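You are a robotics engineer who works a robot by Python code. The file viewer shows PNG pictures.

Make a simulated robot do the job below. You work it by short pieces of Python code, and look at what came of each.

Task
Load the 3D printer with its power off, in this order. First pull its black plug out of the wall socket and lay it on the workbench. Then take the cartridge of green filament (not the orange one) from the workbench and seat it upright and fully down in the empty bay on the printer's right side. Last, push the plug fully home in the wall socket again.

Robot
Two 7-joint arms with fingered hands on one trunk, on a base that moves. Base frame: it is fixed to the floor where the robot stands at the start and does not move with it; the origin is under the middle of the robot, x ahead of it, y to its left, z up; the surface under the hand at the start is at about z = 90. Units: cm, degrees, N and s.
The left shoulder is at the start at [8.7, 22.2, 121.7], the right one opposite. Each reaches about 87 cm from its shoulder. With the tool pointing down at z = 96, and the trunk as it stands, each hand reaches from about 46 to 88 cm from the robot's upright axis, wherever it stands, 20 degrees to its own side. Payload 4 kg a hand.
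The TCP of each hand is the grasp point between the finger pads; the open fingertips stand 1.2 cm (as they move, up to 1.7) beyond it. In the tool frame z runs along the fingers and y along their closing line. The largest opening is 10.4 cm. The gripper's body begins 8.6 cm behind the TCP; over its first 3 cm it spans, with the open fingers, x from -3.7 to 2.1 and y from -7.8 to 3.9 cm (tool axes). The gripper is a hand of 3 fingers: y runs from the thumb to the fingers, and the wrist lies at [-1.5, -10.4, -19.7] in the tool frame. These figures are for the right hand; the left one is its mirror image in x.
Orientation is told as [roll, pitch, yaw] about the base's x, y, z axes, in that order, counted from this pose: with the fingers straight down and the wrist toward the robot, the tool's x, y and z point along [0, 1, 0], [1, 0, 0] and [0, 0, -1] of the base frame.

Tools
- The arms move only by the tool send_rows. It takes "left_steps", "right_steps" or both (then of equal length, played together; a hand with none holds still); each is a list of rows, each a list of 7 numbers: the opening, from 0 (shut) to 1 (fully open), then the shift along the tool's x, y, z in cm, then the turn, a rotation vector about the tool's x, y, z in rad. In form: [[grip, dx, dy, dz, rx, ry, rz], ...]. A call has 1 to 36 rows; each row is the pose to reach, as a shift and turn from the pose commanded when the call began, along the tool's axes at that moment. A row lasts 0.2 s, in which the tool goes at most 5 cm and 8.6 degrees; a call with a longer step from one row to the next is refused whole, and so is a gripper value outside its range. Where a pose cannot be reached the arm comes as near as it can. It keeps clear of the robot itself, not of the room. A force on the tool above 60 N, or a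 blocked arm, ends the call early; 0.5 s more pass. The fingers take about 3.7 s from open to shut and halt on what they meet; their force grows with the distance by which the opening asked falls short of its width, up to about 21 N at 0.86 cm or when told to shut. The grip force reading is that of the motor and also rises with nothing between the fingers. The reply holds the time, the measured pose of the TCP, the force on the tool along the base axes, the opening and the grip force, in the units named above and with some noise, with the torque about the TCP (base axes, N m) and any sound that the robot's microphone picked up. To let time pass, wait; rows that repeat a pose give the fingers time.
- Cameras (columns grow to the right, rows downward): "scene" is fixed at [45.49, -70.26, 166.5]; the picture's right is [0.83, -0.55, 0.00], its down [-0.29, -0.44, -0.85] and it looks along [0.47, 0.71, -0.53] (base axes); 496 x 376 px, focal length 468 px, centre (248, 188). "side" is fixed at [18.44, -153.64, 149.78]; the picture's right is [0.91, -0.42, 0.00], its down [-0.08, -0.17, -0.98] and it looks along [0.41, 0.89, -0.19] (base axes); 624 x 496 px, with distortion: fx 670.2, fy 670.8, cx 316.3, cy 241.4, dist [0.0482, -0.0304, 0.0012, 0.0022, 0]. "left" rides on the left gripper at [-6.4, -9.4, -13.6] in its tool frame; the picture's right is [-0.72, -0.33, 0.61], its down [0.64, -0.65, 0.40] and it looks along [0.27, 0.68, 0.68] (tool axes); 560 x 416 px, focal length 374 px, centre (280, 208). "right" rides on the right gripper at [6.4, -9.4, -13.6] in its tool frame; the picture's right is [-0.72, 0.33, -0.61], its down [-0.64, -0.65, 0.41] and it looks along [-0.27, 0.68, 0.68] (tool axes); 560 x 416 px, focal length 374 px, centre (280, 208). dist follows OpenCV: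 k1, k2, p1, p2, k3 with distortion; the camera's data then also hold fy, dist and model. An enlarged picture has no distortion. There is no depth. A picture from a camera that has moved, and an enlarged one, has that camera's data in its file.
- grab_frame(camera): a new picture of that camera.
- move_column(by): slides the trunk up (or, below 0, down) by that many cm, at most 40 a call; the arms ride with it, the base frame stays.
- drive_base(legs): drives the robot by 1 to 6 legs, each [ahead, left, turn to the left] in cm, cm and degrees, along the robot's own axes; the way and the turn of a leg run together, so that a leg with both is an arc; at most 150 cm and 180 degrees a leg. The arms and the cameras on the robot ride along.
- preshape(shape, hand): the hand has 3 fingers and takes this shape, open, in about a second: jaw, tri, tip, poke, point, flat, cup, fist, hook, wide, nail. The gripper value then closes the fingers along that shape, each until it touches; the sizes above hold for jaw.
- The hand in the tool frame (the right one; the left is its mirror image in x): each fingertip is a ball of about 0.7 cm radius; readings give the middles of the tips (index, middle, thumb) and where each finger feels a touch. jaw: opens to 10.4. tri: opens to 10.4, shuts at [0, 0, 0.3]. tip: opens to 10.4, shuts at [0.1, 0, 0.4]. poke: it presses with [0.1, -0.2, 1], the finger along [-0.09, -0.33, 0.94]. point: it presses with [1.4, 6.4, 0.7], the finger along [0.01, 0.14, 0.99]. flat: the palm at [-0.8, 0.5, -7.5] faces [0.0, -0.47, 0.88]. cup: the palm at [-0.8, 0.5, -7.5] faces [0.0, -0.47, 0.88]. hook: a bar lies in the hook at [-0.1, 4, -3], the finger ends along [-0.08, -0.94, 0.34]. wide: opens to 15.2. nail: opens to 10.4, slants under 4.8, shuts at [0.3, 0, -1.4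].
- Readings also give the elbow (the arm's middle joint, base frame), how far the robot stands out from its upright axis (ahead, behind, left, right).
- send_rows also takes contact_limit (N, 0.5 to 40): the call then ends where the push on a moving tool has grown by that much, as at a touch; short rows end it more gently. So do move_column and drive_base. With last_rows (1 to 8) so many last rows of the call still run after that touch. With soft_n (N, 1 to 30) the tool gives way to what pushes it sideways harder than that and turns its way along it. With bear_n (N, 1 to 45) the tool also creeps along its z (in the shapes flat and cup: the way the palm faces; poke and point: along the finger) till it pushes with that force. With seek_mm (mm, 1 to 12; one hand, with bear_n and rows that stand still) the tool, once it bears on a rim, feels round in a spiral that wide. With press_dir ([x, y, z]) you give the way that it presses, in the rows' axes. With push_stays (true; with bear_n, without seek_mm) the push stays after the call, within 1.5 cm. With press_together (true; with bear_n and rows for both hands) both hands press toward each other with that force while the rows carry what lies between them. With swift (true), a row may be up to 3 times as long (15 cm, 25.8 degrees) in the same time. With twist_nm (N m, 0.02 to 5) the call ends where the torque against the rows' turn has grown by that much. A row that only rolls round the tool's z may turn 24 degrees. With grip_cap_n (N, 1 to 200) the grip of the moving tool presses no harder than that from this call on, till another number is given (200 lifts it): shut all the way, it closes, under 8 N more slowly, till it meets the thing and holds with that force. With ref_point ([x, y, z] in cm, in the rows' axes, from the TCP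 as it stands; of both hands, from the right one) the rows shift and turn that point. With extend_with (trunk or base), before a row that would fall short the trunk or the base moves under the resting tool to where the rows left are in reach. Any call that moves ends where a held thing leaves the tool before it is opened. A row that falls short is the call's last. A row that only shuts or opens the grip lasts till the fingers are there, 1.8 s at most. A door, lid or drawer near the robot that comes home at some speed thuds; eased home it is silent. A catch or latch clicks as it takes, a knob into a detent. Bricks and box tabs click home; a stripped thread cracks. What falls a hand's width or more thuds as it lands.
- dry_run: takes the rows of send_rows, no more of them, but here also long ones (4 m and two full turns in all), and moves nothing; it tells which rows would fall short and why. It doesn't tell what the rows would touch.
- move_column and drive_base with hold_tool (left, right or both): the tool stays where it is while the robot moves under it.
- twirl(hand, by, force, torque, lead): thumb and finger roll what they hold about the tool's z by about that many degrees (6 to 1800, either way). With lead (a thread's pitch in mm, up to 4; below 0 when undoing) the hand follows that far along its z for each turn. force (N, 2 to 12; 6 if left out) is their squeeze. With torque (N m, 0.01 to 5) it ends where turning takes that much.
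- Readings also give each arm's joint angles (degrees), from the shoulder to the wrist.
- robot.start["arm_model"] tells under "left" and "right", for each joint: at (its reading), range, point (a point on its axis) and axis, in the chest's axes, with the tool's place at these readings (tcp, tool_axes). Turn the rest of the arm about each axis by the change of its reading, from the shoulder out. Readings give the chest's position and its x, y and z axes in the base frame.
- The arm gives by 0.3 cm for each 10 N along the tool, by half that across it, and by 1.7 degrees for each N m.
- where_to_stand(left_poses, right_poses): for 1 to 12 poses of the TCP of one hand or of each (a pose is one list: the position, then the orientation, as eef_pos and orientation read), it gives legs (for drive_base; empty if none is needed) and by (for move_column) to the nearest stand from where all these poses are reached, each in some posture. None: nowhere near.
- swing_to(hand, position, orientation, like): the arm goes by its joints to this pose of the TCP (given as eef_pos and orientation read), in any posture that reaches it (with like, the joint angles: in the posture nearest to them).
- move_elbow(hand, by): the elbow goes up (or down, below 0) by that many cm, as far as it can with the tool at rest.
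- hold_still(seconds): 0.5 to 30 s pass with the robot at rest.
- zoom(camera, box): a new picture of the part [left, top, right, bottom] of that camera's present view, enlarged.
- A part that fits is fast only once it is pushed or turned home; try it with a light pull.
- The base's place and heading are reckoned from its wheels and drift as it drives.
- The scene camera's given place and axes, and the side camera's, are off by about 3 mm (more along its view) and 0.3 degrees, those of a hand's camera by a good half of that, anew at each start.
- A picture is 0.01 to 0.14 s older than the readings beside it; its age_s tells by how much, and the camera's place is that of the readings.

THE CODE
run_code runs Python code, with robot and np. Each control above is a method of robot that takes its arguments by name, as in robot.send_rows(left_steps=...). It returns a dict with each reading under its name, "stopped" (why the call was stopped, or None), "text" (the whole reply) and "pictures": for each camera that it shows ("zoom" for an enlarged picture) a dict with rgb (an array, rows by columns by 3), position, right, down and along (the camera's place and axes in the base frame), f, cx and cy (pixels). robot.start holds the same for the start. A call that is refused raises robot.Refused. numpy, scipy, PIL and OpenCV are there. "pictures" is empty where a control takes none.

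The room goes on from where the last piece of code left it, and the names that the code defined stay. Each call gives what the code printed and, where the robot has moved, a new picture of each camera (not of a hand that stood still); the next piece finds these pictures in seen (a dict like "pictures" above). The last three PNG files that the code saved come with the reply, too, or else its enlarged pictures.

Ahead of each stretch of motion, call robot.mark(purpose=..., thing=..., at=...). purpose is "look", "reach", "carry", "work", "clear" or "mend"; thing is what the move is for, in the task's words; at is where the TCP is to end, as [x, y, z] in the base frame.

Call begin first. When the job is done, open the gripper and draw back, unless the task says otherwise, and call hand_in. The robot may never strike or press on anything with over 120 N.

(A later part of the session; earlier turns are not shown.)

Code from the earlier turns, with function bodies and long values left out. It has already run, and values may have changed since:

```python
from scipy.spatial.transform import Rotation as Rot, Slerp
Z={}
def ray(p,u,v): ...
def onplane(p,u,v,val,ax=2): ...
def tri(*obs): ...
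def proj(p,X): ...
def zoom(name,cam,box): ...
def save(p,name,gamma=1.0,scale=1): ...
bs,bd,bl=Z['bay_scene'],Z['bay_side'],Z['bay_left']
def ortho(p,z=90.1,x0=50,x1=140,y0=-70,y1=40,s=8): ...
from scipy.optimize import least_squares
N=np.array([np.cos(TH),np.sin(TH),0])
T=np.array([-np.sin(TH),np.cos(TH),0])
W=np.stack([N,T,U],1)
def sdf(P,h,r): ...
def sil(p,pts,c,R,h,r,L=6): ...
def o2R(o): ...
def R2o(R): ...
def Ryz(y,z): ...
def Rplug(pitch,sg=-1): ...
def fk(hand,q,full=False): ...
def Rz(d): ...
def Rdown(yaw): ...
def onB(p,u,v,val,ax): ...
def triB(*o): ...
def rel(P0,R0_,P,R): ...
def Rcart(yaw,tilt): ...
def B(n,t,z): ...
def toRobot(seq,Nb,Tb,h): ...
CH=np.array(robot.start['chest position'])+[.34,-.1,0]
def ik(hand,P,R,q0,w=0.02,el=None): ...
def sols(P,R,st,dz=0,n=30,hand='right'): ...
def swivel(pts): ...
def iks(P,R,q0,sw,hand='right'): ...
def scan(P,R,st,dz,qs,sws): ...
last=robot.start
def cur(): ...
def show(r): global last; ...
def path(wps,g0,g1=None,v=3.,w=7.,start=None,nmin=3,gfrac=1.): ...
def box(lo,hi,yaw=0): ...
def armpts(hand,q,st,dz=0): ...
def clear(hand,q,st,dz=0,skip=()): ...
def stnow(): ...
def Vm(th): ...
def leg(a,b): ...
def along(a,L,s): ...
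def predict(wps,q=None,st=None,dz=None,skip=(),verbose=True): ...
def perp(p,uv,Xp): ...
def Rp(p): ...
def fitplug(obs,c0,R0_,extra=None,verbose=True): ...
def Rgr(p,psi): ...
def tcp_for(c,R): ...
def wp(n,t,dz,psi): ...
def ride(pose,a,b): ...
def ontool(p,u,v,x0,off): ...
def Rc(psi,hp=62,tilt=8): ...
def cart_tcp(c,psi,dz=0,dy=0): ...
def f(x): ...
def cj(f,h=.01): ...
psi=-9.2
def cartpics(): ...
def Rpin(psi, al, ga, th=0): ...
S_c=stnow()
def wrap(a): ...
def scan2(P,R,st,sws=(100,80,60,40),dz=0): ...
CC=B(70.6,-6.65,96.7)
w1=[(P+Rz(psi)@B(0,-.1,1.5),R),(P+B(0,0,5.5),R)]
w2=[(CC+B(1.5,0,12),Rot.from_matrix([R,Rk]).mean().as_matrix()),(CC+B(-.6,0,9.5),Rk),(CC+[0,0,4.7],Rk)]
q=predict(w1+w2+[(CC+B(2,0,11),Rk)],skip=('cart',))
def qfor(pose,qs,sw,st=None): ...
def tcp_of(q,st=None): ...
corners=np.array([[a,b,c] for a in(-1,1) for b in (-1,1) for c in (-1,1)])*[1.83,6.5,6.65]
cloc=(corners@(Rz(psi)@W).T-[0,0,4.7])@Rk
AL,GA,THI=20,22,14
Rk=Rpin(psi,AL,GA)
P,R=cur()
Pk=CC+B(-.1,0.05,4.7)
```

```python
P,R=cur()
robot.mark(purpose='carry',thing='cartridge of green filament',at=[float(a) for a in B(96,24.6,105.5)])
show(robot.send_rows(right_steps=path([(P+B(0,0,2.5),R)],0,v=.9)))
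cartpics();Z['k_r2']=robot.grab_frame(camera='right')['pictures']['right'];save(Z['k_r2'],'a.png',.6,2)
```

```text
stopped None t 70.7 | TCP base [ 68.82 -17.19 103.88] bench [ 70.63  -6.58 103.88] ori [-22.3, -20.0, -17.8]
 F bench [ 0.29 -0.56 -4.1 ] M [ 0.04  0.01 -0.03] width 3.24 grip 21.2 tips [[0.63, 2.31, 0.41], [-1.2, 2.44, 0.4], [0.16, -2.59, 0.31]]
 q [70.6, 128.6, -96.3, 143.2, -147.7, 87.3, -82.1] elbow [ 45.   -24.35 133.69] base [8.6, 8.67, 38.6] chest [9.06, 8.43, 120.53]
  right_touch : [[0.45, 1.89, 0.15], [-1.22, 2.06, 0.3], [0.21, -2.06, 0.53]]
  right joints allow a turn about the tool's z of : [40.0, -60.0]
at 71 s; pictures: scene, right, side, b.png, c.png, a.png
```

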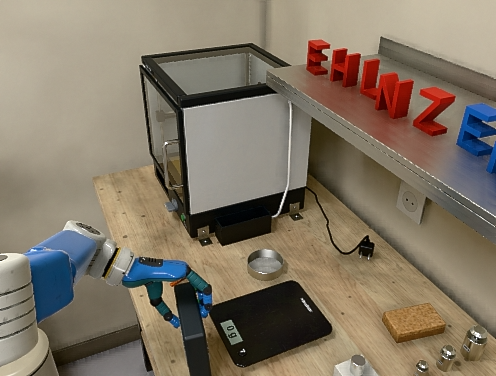

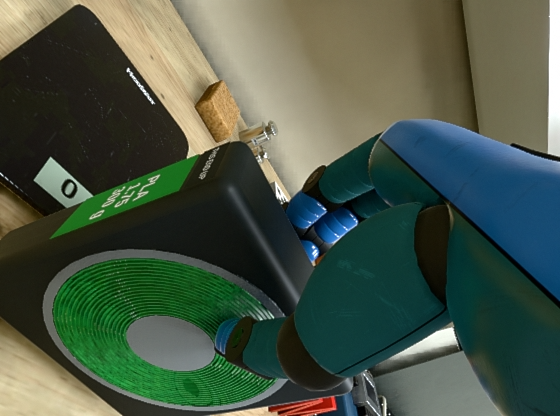

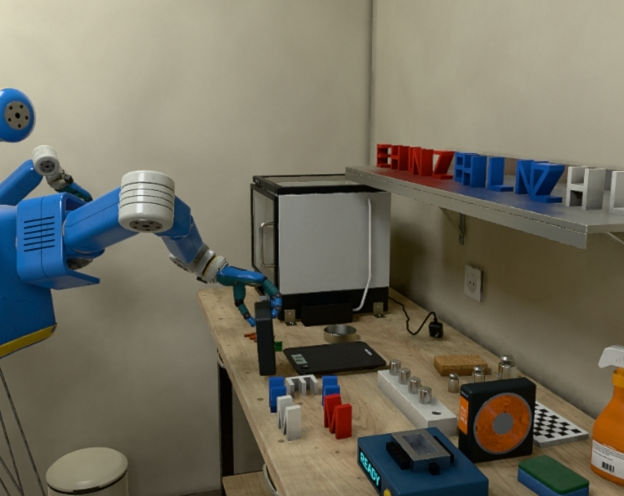

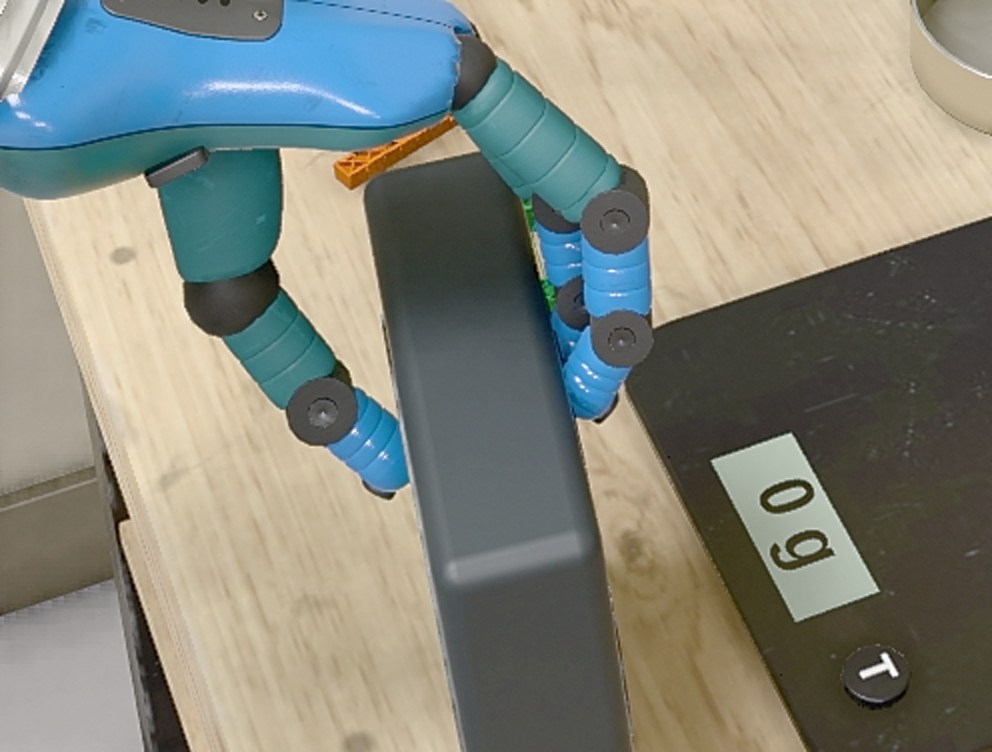

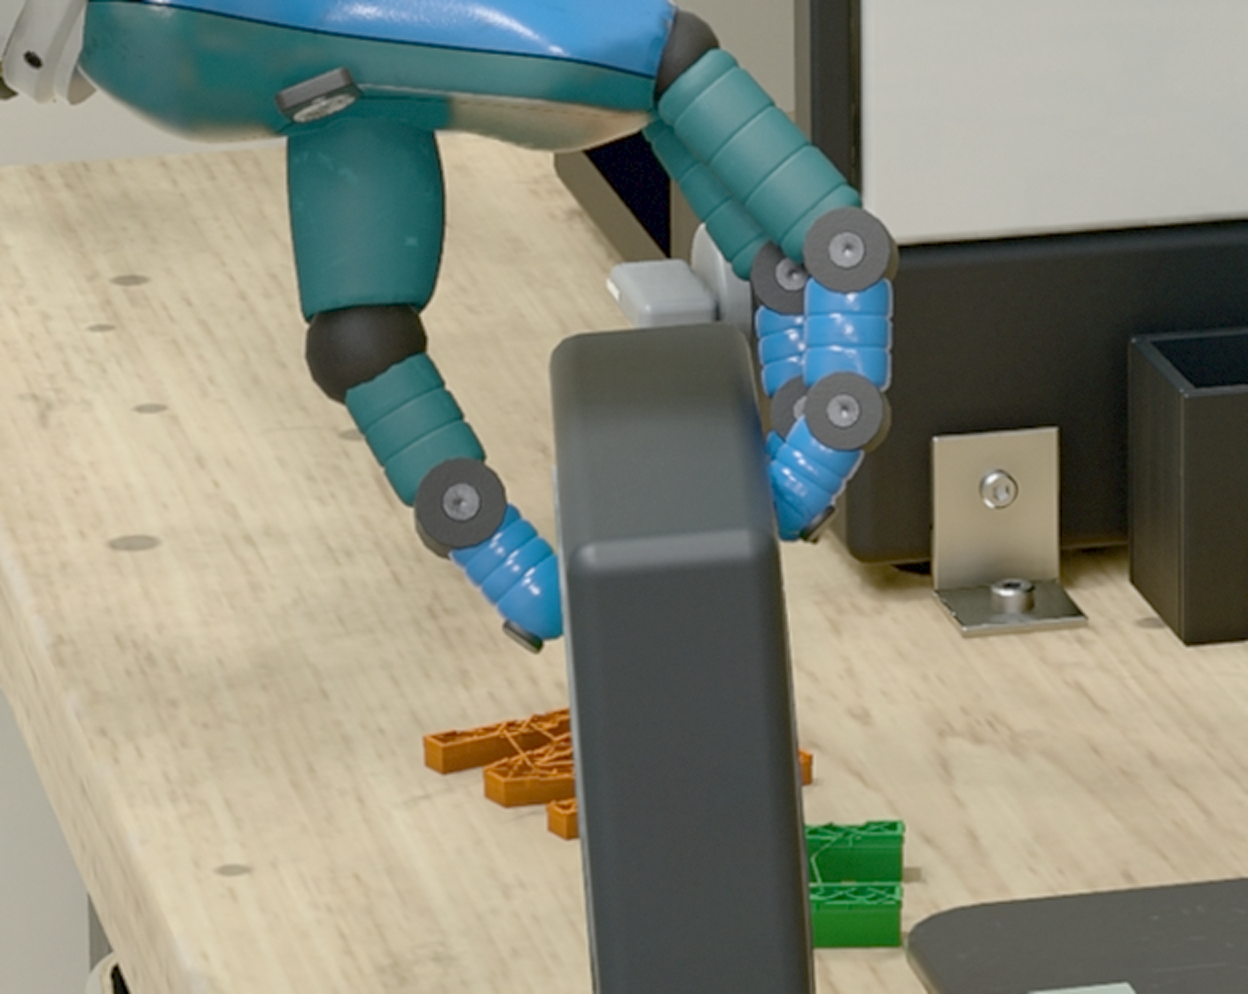

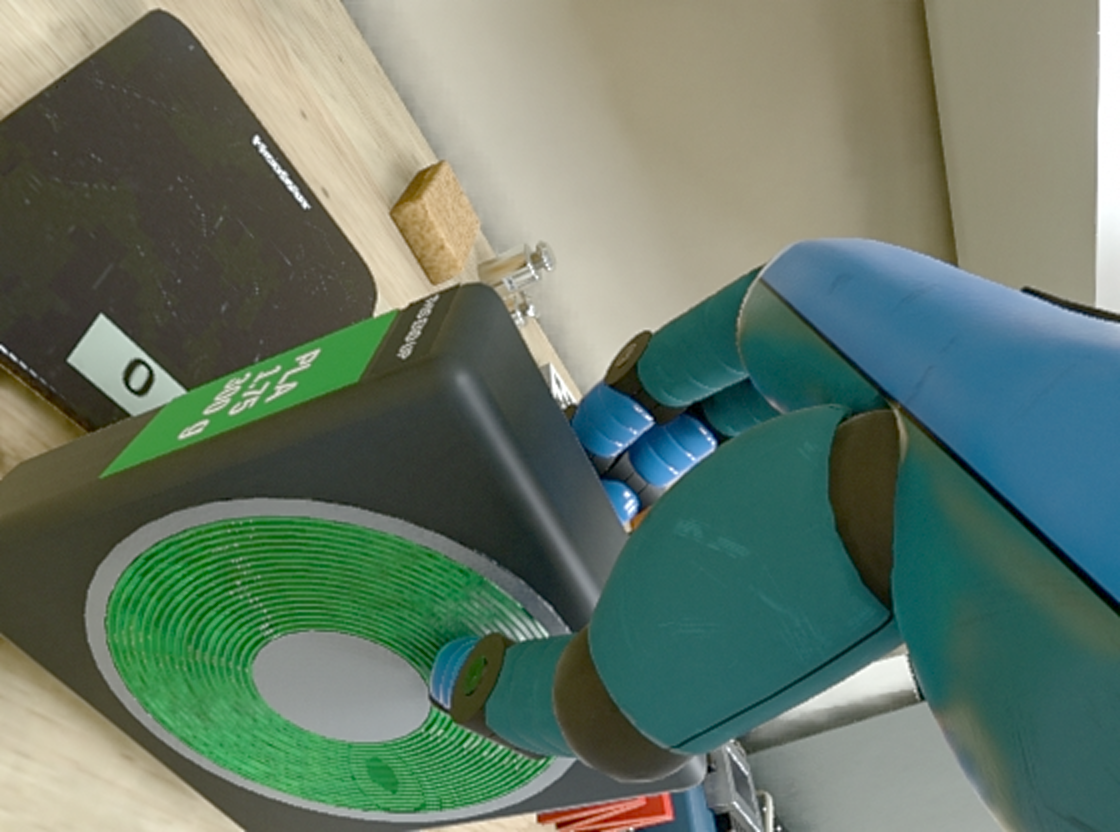

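```python
P,R=cur()
ws=[(P+B(1.2,.3,3),R),(B(77,-2,112),Rpin(0,AL,GA))]
q=predict(ws,skip=('cart',))
for sw in (62,58,54):
    qb,e=qfor((B(94,17,111),Rpin(91,AL,GA,11)),[80,100,-110,80,-130,-30,-130],sw);print(sw,qb.round(),e)
    lo=[];hi=[]
    for u in np.linspace(0,1,9):
        qq=q+(qb-q)*u;p,r=tcp_of(qq);X=(p+cloc@r.T)@W;lo.append(X.min(0)[2]);hi.append(X.max(0)[1])
    print(np.array(lo),np.array(hi))
    predict([(B(96,24,108),Rpin(91,AL,GA,11)),(B(96,24.6,105.5),Rpin(91,AL,GA,11)),(B(96,24,107),Rpin(91,AL,GA,23))],q=qb,skip=('cart','bay'))
```

```text
[ 71.83  -6.28 106.88] [  74.  131.  -92.  141. -142.   87.  -89.] err 0.0 sw 66 (7.8, 'letters', 'thumb')
[ 77.  -2. 112.] [  78.  127.  -85.  132. -137.   81. -104.] err 0.0 sw 72 (11.3, 'letters', 'thumb')
62 [  75.   94.  -96.   59. -169.  -48. -111.] 3.5882670459508644e-07
[100.56 100.31 100.73 101.45 102.1  102.34 101.98 100.93  99.32] [ 4.89 10.13 14.61 18.26 21.   22.73 23.33 22.68 21.18]
[ 96.  24. 108.] [  78.   82. -103.   49. -162.  -46. -113.] err 0.0 sw 57 (0.5, 'printer', 'finger')
[ 96.   24.6 105.5] [  74.   80. -101.   48. -160.  -45. -116.] err 0.0 sw 56 (-0.1, 'printer', 'finger')
[ 96.  24. 107.] [  66.   80.  -93.   47. -148.  -51. -124.] err 0.0 sw 59 (0.6, 'printer', 'finger')
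58 [  82.   94. -107.   59. -164.  -48. -114.] 3.5815769117863503e-07
[100.56  99.69  99.5   99.73 100.1  100.37 100.36  99.99  99.32] [ 4.89 10.04 14.4  17.92 20.56 22.26 22.91 22.42 21.18]
[ 96.  24. 108.] [  79.   81. -106.   49. -160.  -46. -114.] err 0.0 sw 56 (0.5, 'printer', 'finger')
[ 96.   24.6 105.5] [  76.   79. -104.   48. -158.  -46. -117.] err 0.0 sw 55 (-0.1, 'printer', 'finger')
[ 96.  24. 107.] [  68.   80.  -96.   47. -146.  -51. -125.] err 0.0 sw 57 (0.6, 'printer', 'finger')
54 [  89.   93. -117.   59. -158.  -49. -116.] 3.08200425967527e-07
[100.56  99.08  98.29  98.04  98.14  98.43  98.76  99.06  99.32] [ 4.89 10.   14.3  17.74 20.31 21.96 22.63 22.24 21.18]
[ 96.  24. 108.] [  83.   81. -115.   49. -153.  -47. -117.] err 0.0 sw 50 (0.5, 'printer', 'finger')
[ 96.   24.6 105.5] [  80.   79. -113.   48. -151.  -47. -120.] err 0.0 sw 49 (-0.1, 'printer', 'finger')
[ 96.  24. 107.] [  72.   80. -105.   47. -139.  -52. -127.] err 0.0 sw 51 (0.6, 'printer', 'finger')
at 71 s; pictures: none, as the robot has not moved
```

```python
show(robot.send_rows(right_steps=path(ws,0,v=1.8,w=4)))
tgt=(B(94.5,16,110),Rpin(91,AL,GA,11));qb,e=qfor(tgt,[85,93,-115,60,-150,-48,-120],51);print(qb.round())
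q=np.array(last['right_joint angles']);lo=[];hi=[]
for u in np.linspace(0,1,9):
    p,r=tcp_of(q+(qb-q)*u);X=(p+cloc@r.T)@W;lo.append(X.min(0)[2]);hi.append(X.max(0)[1])
print(np.array(lo),np.array(hi))
def baypics():
    zoom('b_sc','scene',[195,150,305,250]);zoom('b_sd','side',[275,245,385,333]);Z['b_r']=robot.grab_frame(camera='right')['pictures']['right']
    save(Z['b_r'],'a.png',.6,2);save(Z['b_sc'],'b.png',.5,2);save(Z['b_sd'],'c.png',.5,2)
if min(lo)>95.8 and last['stopped'] is None:
    try:
        show(robot.swing_to(hand='right',position=[float(a) for a in tgt[0]],orientation=[float(a) for a in R2o(tgt[1])],like=[float(a) for a in qb]));baypics()
    except robot.Refused as ex: print('refused',ex)
```

```text
stopped None t 73.9 | TCP base [ 75.79 -13.51 112.03] bench [ 76.96  -1.89 112.03] ori [-22.1, -20.2, -8.5]
 F bench [-0.34  0.25 -4.2 ] M [0.02 0.03 0.03] width 3.24 grip 21.0 tips [[0.6, 2.2, 0.43], [-1.2, 2.44, 0.4], [-0.11, -2.63, 0.3]]
 q [77.9, 126.9, -85.0, 132.8, -137.2, 81.4, -102.5] elbow [ 46.01 -23.8  133.28] base [8.6, 8.67, 38.6] chest [8.95, 8.65, 120.64]
  right_touch : [[0.49, 1.79, 0.14], [-1.12, 2.16, 0.18], [0.06, -2.15, 0.39]]
  right joints allow a turn about the tool's z of : [40.0, -50.0]
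[  88.   92. -119.   56. -155.  -51. -119.]
[100.36  98.49  97.29  96.67  96.51  96.69  97.09  97.65  98.32] [ 4.98  9.97 14.1  17.34 19.68 21.13 21.64 21.19 20.18]
refused it found no way there; nothing moved
at 74 s; pictures: scene, right, side
```

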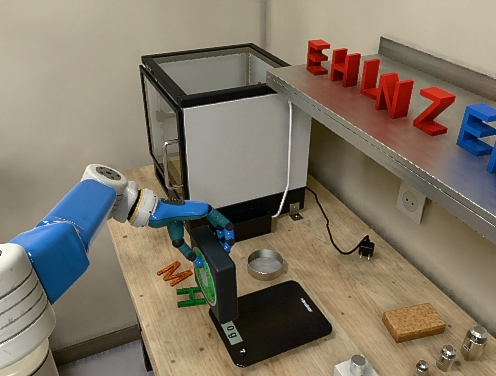

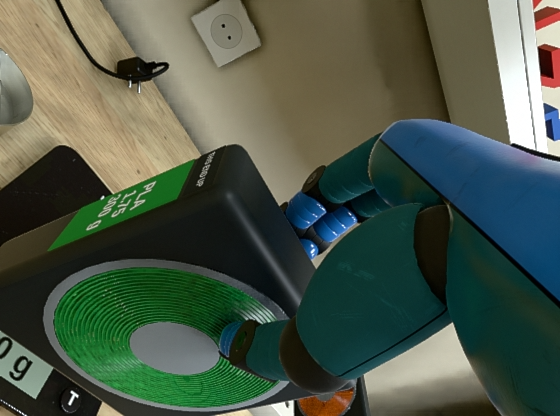

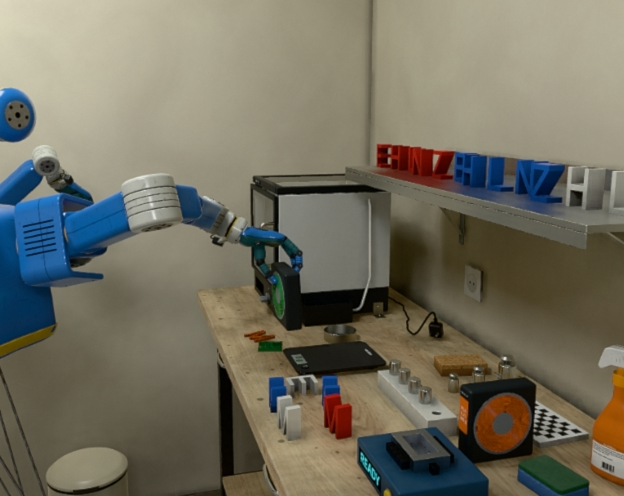

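```python
def jrows(qb,n,g0,g1=None,dzb=0):
    q=np.array(last['right_joint angles']);p0,r0=tcp_of(q);g1=g0 if g1 is None else g1
    sp=np.minimum(1,np.minimum(np.arange(1,n+1),np.arange(n,0,-1))/4.);us=np.cumsum(sp)/sp.sum();rows=[]
    for u in us:
        p,r=tcp_of(q+(qb-q)*u);rows.append([float(g0+(g1-g0)*u)]+[float(a) for a in rel(p0,r0,p,r)])
    return rows
tgt=(B(94.5,17.5,109.5),Rpin(90,AL,GA,13));qb,e=qfor(tgt,[85,93,-115,60,-150,-48,-120],51);print(qb.round())
lo=[];hi=[]
for u in np.linspace(0,1,9):
    p,r=tcp_of(q+(qb-q)*u);X=(p+cloc@r.T)@W;lo.append(X.min(0)[2]);hi.append(X.max(0)[1])
print(np.array(lo),np.array(hi))
rows=jrows(qb,24,0);print(robot.dry_run(right_steps=rows)['text'])
```

```text
[  86.   91. -118.   58. -151.  -49. -121.]
[100.36  98.33  96.94  96.12  95.81  95.91  96.33  97.    97.84] [ 4.98  9.96 14.15 17.51 20.04 21.74 22.6  22.6  21.96]
every row is in reach
right fingertips at the last pose, as now bent (base frame): [[96.0, 5.2, 110.2], [97.6, 4.8, 110.9], [96.0, 0.9, 107.9]]
at 74 s; pictures: scene, side
```

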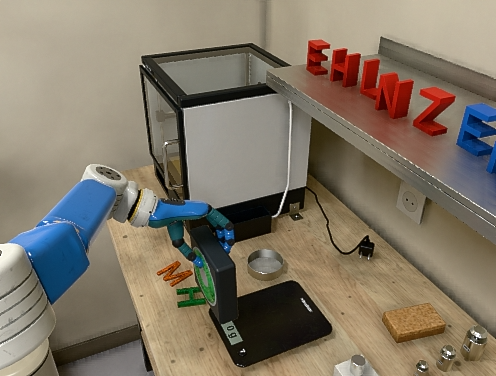

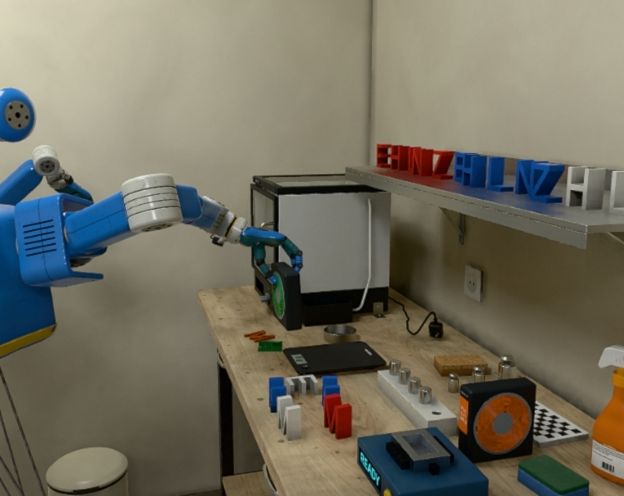

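```python
def simrows(rows,pr=3):
    q=np.array(last['right_joint angles']);p0,r0=fk('right',q);out=[]
    for i,r_ in enumerate(rows):
        q,e=ik('right',p0+r0@r_[1:4],r0@Rot.from_rotvec(r_[4:]).as_matrix(),q,w=.3);out.append(np.r_[q,e])
        if pr and (i%pr==0 or i==len(rows)-1): print(i,q.round(),round(e,2))
    return np.array(out)
tgt=(B(94.5,16.5,109.5),Rpin(90,AL,GA,13));qb,e=qfor(tgt,[85,93,-115,60,-150,-48,-120],53)
rows=jrows(qb,24,0);o=simrows(rows,2);d=robot.dry_run(right_steps=rows)['text'];print(d)
if o[:,7].max()<.3 and 'every row' in d:
    show(robot.send_rows(right_steps=rows));baypics()
```

```text
0 [  78.  126.  -85.  132. -137.   80. -103.] 0.0
2 [  78.  124.  -87.  127. -138.   72. -104.] 0.0
4 [  77.  121.  -88.  120. -140.   59. -105.] 0.0
6 [  77.  118.  -90.  113. -141.   47. -107.] 0.0
8 [  76.  115.  -91.  106. -143.   35. -108.] 0.0
10 [  75.  111.  -92.   99. -145.   22. -110.] 0.0
12 [  74.  108.  -93.   92. -145.   10. -113.] 0.0
14 [  81.  105. -103.   84. -147.   -3. -114.] 0.01
16 [  80.  102. -104.   77. -150.  -15. -115.] 0.0
18 [  79.   98. -105.   70. -153.  -27. -116.] 0.0
20 [  78.   95. -105.   63. -156.  -40. -117.] 0.0
22 [  78.   93. -105.   59. -158.  -47. -118.] 0.0
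23 [  78.   93. -105.   58. -158.  -49. -118.] 0.0
every row is in reach
right fingertips at the last pose, as now bent (base frame): [[95.9, 4.2, 110.2], [97.4, 3.9, 110.9], [95.9, -0.1, 107.9]]
stopped None t 79.8 | TCP base [ 95.89   1.91 109.48] bench [ 94.5   16.39 109.48] ori [-21.4, -32.8, 81.2]
 F bench [ 0.33  0.46 -4.5 ] M [-0.    0.03  0.  ] width 3.24 grip 21.2 tips [[0.6, 2.2, 0.43], [-1.2, 2.44, 0.4], [0.04, -2.6, 0.27]]
 q [85.6, 92.6, -117.0, 58.0, -152.5, -49.6, -120.3] elbow [ 58.32 -10.65 128.94] base [8.6, 8.67, 38.6] chest [9.11, 8.54, 120.5]
  right_touch : [[0.6, 1.81, 0.29], [-1.18, 2.02, 0.31], [0.13, -2.17, 0.38]]
  right joints allow a turn about the tool's z of : [40.0, -30.0]
at 80 s; pictures: scene, right, side, a.png, b.png, c.png
```

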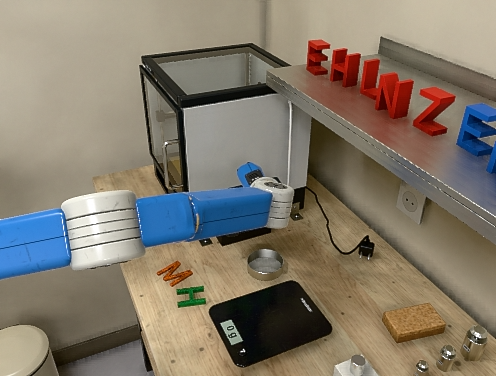

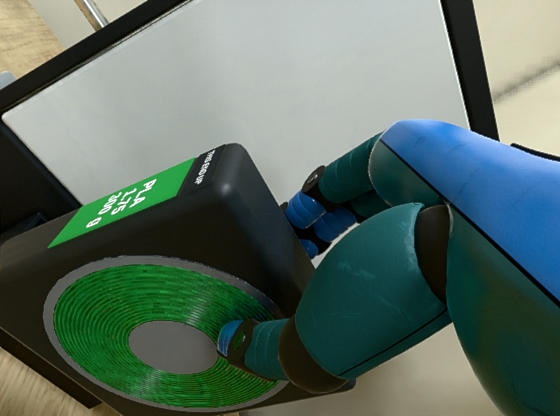

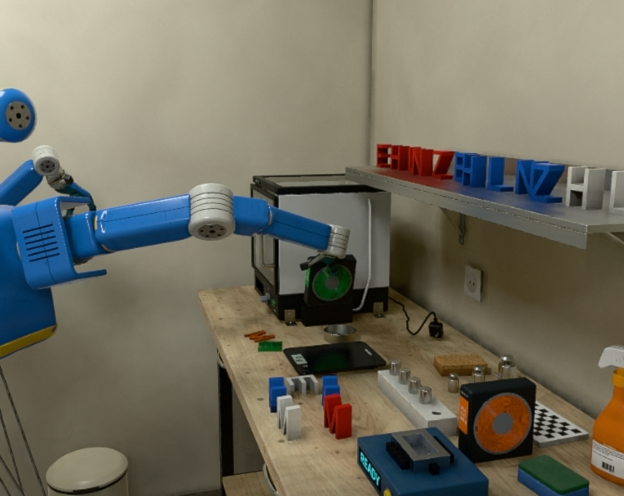

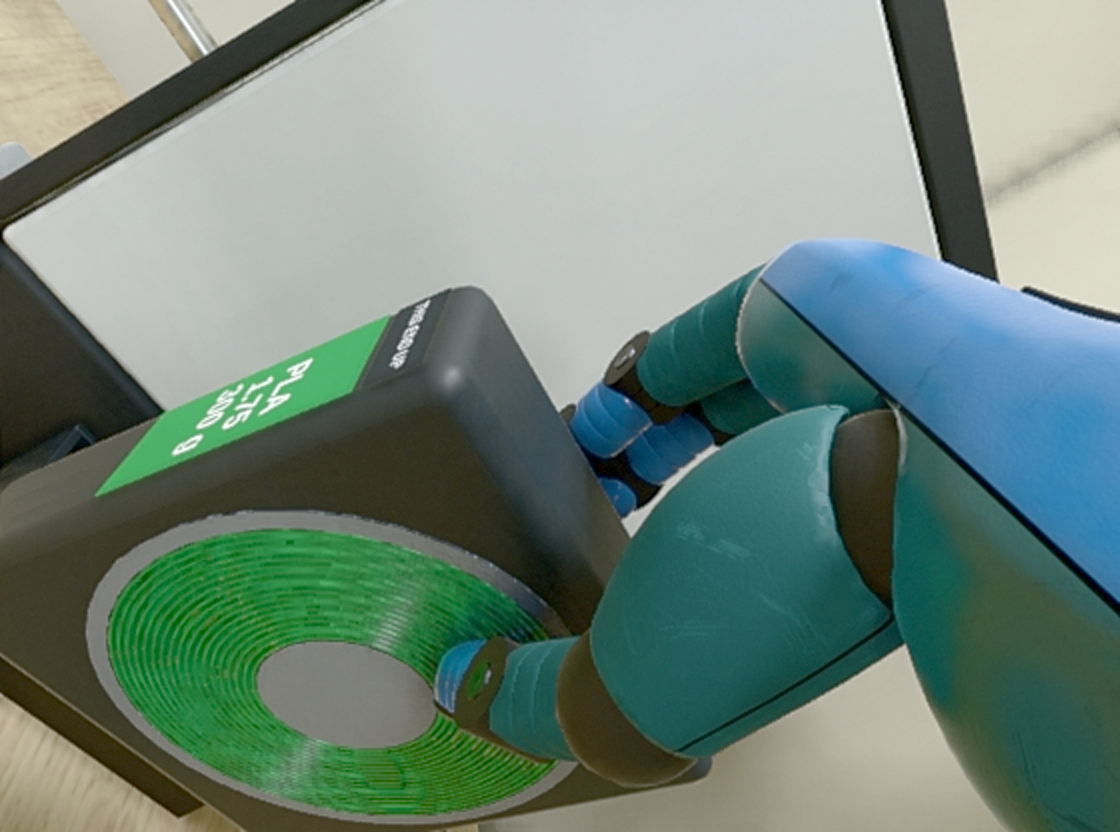

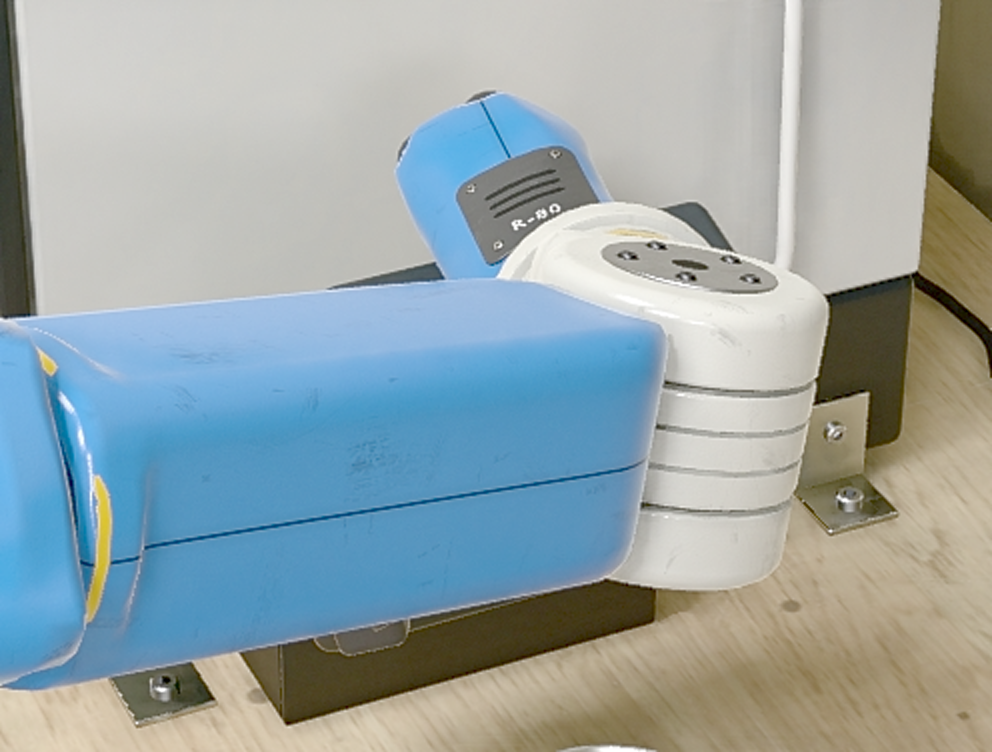

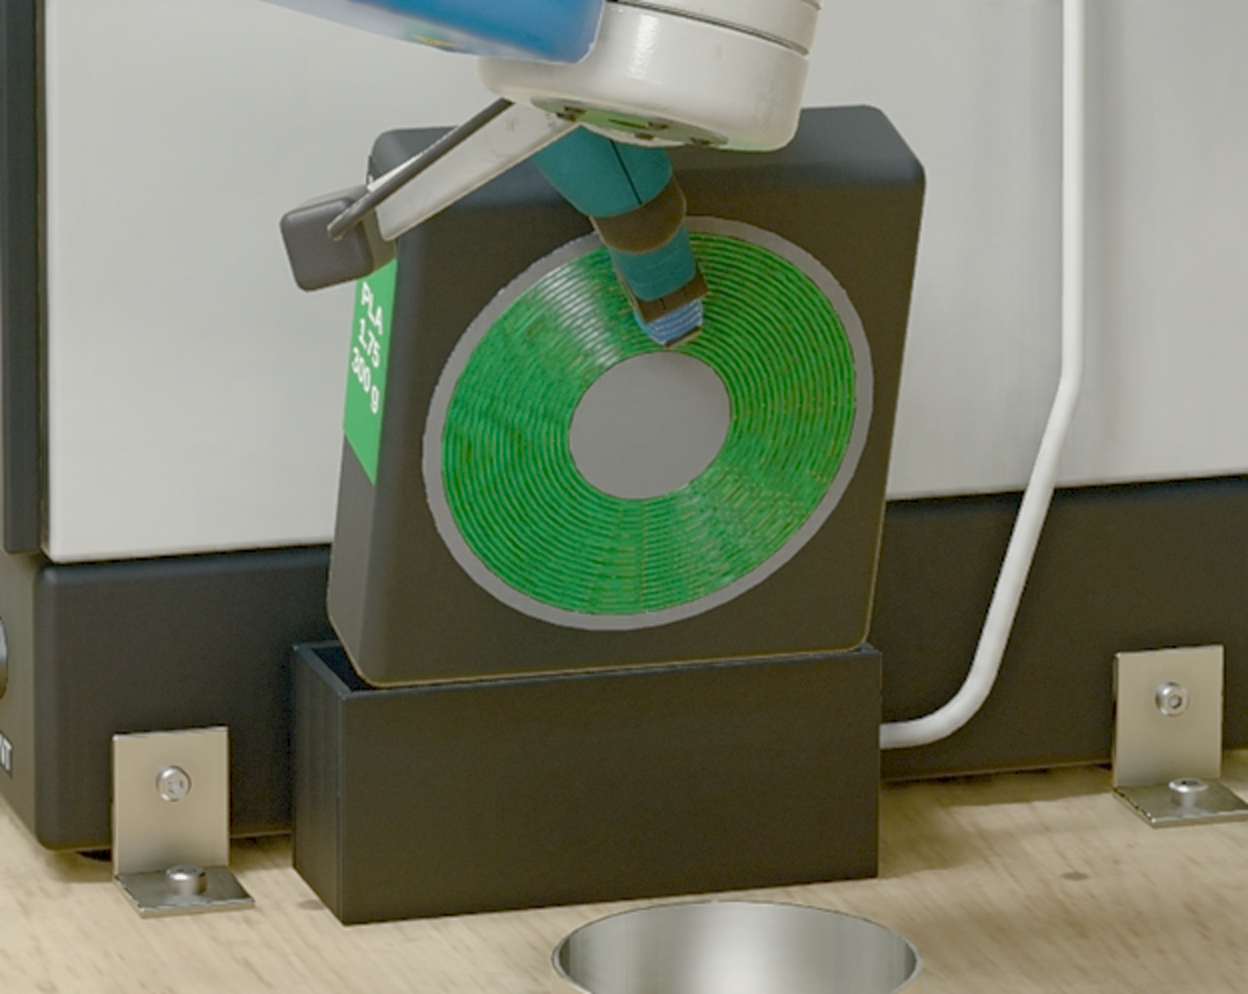

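```python
zoom('b_r1','right',[0,95,270,295]);zoom('b_r2','right',[0,216,270,416]);pose_b=cur()
save(Z['b_r1'],'a.png',.45,2);save(Z['b_r2'],'b.png',.5,2)
```

```text
at 80 s; pictures: a.png, b.png
```

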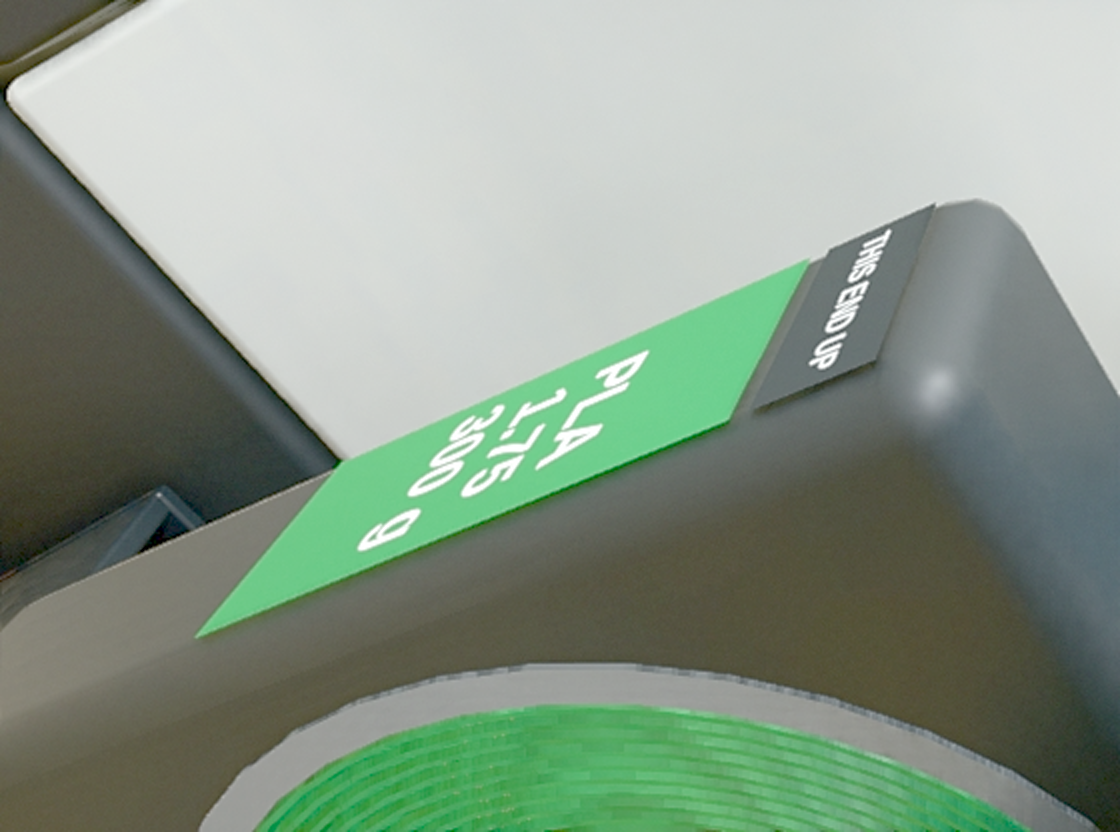

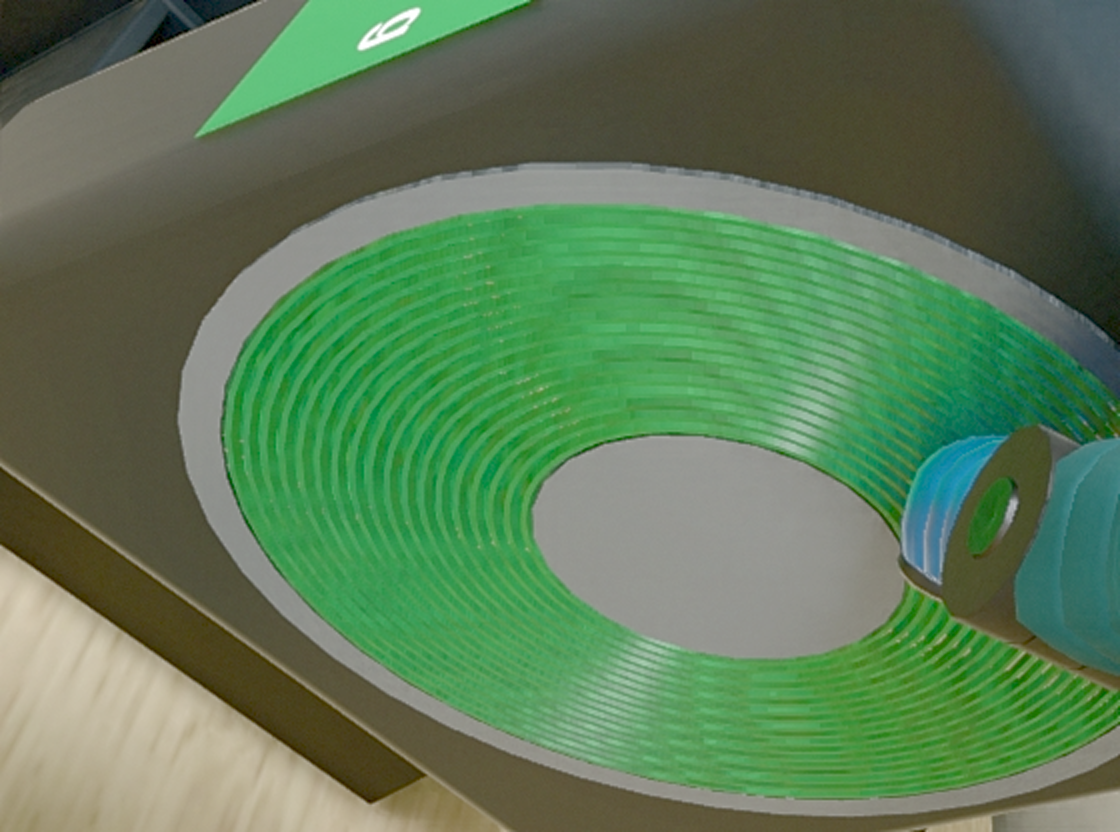

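```python
def camx(p,d):
    Q=Rot.from_rotvec(np.radians(d[3:6])).as_matrix();o=dict(p);o['position']=np.array(p['position'])+d[:3]
    for k in ('right','down','along'): o[k]=Q@p[k]
    return o
def linedist(p,uv,A,Bp):
    o,d=ray(p,uv[0]/2,uv[1]/2);n=np.cross(d,Bp-A);return (A-o)@n/np.linalg.norm(n)
def ringres(p,pts,c,Rq,hx,rr):
    out=[]
    for u,v in pts:
        o,d=ray(p,u/2,v/2);o=Rq.T@(o-c);d=Rq.T@d;X=o+d*(-hx-o[0])/d[0];out.append((np.hypot(X[1],X[2])-rr)*.6)
    return np.array(out)
Pb,Rb=pose_b;Rc0=Rb@Rk.T@Rz(psi)@W;c0=Pb+Rb@Rk.T@[0,0,-4.7]
sd_s=[(380,135),(392,129),(450,127),(820,109),(865,104),(880,110),(918,160),(926,185),(900,380),(868,635),(855,648),(620,667),(385,686),(365,680),(332,625),(327,605)]
def f(x):
    c=c0+x[:3];Rq=Rot.from_rotvec(np.radians(x[3:6])).as_matrix()@Rc0;h=x[6:9];r=x[9]
    bc=lambda a,b,t:B(x[12],x[13],90)+Rz(x[14])@B(a*x[15],b*x[16],t*x[17])
    dS,dC,dL,dH=x[18:24],x[24:30],x[30:36],x[36:42]
    sdn,sdo=camx(Z['b_sd'],dS),camx(bd,dS);scn,sco=camx(Z['b_sc'],dC),camx(bs,dC);lf=camx(bl,dL);r0,r1,r2=[camx(Z[k],dH) for k in ('b_r','b_r1','b_r2')]
    o=[]
    for p,L in [(sdn,[((293,646),(-1,1,1)),((341,697),(-1,-1,1)),((881,652),(1,-1,1)),((343,923),(-1,-1,0)),((877,877),(1,-1,0)),((294,866),(-1,1,0))]),
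                (sdo,[((750,376),(1,1,1))]),
                (sco,[((244,397),(-1,1,1)),((295,465),(-1,-1,1)),((651,374),(1,-1,1)),((594,308),(1,1,1)),((299,597),(-1,-1,0)),((645,500),(1,-1,0))]),
                (lf,[((431,558),(-1,1,1)),((627,402),(-1,-1,1)),((433,87),(1,-1,1)),((271,231),(1,1,1)),((762,578),(-1,-1,0))]),
                (r1,[((162,487),(-1,1,1))]),(r2,[((371,803),(1,-1,0))])]:
        for uv,k in L: o.append(perp(p,uv,bc(*k)))
    o.append([linedist(r2,(0,547),bc(1,-1,0),bc(-1,-1,0)),linedist(r1,(0,581),bc(-1,1,0),bc(-1,1,1))])
    for p,L in [(sdn,sd_s),(r1,[(30,605),(200,527),(330,469),(950,202),(980,198),(1005,210),(1025,235),(1115,390)]),(r2,[(0,465),(250,645),(495,826),(1000,829),(1115,819)]),(r0,[(705,781),(711,765),(630,534)]),(scn,[(672,206),(697,203),(732,248),(330,286),(435,264)])]:
        o.append(sil(p,np.array(L)/2,c,Rq,h,r,12))
    o.append(ringres(r2,[(178,410),(210,305),(300,228),(430,180),(580,164),(750,180),(900,223),(1050,298),(215,537),(310,650),(440,735),(620,795),(830,815),(1000,795),(1115,745)],c,Rq,h[0]+x[11],x[10]))
    o.append(ringres(sdn,[(423,465),(450,350),(520,273),(575,241),(730,219),(810,260),(860,330),(873,395),(855,470),(790,560),(700,613),(610,630),(520,610),(450,550)],c,Rq,h[0]+x[11],x[10]))
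    for d,st,sr in [(dS,.4,.3),(dC,.4,.3),(dL,.25,.2)]: o.append(np.r_[d[:3]/st,d[3:]/sr]*.04)
    o.append(np.r_[dH[:3]/[2,2,.3],dH[3:]/[.3,.3,.6]]*.04);o.append([(x[11]-.06)*1])
    return np.concatenate(o)
x0=np.r_[np.zeros(6),1.82,6.5,6.6,.6,5.4,.06,95.7,27.3,0,7.03,2.3,6.1,np.zeros(24)]
s=least_squares(f,x0,jac=cj(f),loss='soft_l1',f_scale=.05,max_nfev=25);x=s.x
print(np.abs(s.fun).max(),s.fun.std());print('half',x[6:12],'bay',x[12:18]);print(x[18:].reshape(4,6))
c=c0+x[:3];Rq=Rot.from_rotvec(np.radians(x[3:6])).as_matrix()@Rc0;print('cart',c@W,(W.T@Rq).round(3))
bund=x.copy();dH=x[36:42];QH=Rot.from_rotvec(np.radians(dH[3:])).as_matrix();oH=np.array(Z['b_r1']['position'])
toodo=lambda X:oH+QH.T@(X-oH-dH[:3])
BAY=toodo(B(x[12],x[13],90+x[17]));RBAY=QH.T@Rz(x[14])@W;c_o=toodo(c);Rq_o=QH.T@Rq
print('bay odo',BAY@W,np.degrees(Rot.from_matrix(W.T@RBAY).as_rotvec()),'cart odo',c_o@W)
cov=np.linalg.inv(s.jac.T@s.jac)*.04**2;g=np.zeros((2,42));g[0,:3]=N;g[0,12]=-1;g[1,:3]=T;g[1,13]=-1;print('sigma',np.sqrt(np.diag(g@cov@g.T)))
print('panel',onB(camx(Z['b_r1'],dH),8/2,100/2,98.3,2),triB((camx(Z['b_r1'],dH),8/2,100/2),(camx(Z['b_sd'],x[18:24]),52/2,560/2),(camx(bl,x[30:36]),435/2,663/2),(camx(bs,x[24:30]),76/2,372/2)))
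```

```text
0.21116541273158507 0.036663119988487716
half [ 1.85  6.54  6.65  0.62  5.56 -0.04] bay [96.13 27.42 -0.18  7.02  2.41  5.85]
[[-0.08  0.01 -0.1   0.03 -0.02 -0.17]
 [ 0.13 -0.35 -0.07 -0.16 -0.15  0.13]
 [-0.02  0.09 -0.18  0.03 -0.03 -0.04]
 [ 0.18  1.51 -0.2  -0.15 -0.19  0.59]]
cart [ 94.26  18.41 104.85] [[-0.01 -1.    0.01]
 [ 0.97 -0.01 -0.24]
 [ 0.24  0.01  0.97]]
bay odo [96.36 25.8  96.05] [ 0.12  0.21 -0.77] cart odo [ 94.43  16.79 105.05]
sigma [0.05 0.11]
panel [83.09 30.34 98.3 ] (array([82.99, 30.08, 98.51]), [0.11, 0.04, 0.06, 0.11])
at 80 s; pictures: none, as the robot has not moved
```

```python
cH=Rb.T@(c_o-Pb);RH=Rb.T@Rq_o;HC=bund[6:9]
def cartpose(th,depth,dn=0,dt=0):
    # bottom centre lies 'depth' along the cartridge's axis below the middle of the mouth
    Rq_=RBAY@Rz(90)@Rot.from_euler('y',-th,degrees=True).as_matrix()
    c_=BAY+RBAY@[dn,dt,0]+Rq_[:,2]*(HC[2]-depth);R_=Rq_@RH.T
    return (c_-R_@cH,R_)
ws=[cartpose(12.5,-2.2,-.5,-2.5),cartpose(11,-1.7,0,0),cartpose(11,-.9)]
q=predict(ws,skip=('cart','bay'));predict([cartpose(10,2.5)],q=q,skip=('cart','bay'))
robot.mark(purpose='carry',thing='cartridge of green filament',at=[float(a) for a in cartpose(10,2.5)[0]])
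show(robot.send_rows(right_steps=path(ws,0,v=1.,w=2)))
def baypics():
    zoom('b_sc','scene',[195,160,305,250]);zoom('b_sd','side',[288,252,378,330]);zoom('b_r2','right',[0,180,300,416])
    save(Z['b_r2'],'a.png',.45,2);save(Z['b_sc'],'b.png',.5,2);save(Z['b_sd'],'c.png',.45,2)
baypics()
```

```text
[ 95.84  21.09 109.13] [  86.   85. -117.   53. -153.  -46. -118.] err 0.0 sw 51 (3.4, 'printer', 'finger')
[ 96.38  24.02 108.7 ] [  87.   81. -118.   49. -154.  -45. -116.] err 0.0 sw 49 (0.4, 'printer', 'finger')
[ 96.38  24.17 107.91] [  85.   80. -117.   49. -153.  -45. -117.] err 0.0 sw 49 (0.3, 'printer', 'finger')
[ 96.38  24.98 104.59] [  81.   78. -116.   48. -151.  -44. -120.] err 0.0 sw 47 (-0.6, 'printer', 'finger')
stopped None t 82.6 | TCP base [ 99.1    9.43 108.09] bench [ 96.53  24.31 108.09] ori [-22.5, -30.2, 81.0]
 F bench [ 0.55  0.39 -3.9 ] M [-0.05 -0.01  0.01] width 3.21 grip 20.7 tips [[0.6, 2.2, 0.43], [-1.2, 2.54, 0.41], [0.04, -2.6, 0.27]]
 q [85.0, 81.2, -115.9, 50.6, -153.0, -43.9, -117.6] elbow [ 60.68  -4.95 127.62] base [8.6, 8.67, 38.6] chest [9.14, 8.59, 120.5]
  right_touch : [[0.62, 1.83, 0.34], [-1.24, 2.08, 0.26], [0.16, -2.16, 0.43]]
  right joints allow a turn about the tool's z of : [40.0, -20.0]
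at 83 s; pictures: scene, right, side, a.png, b.png, c.png
```

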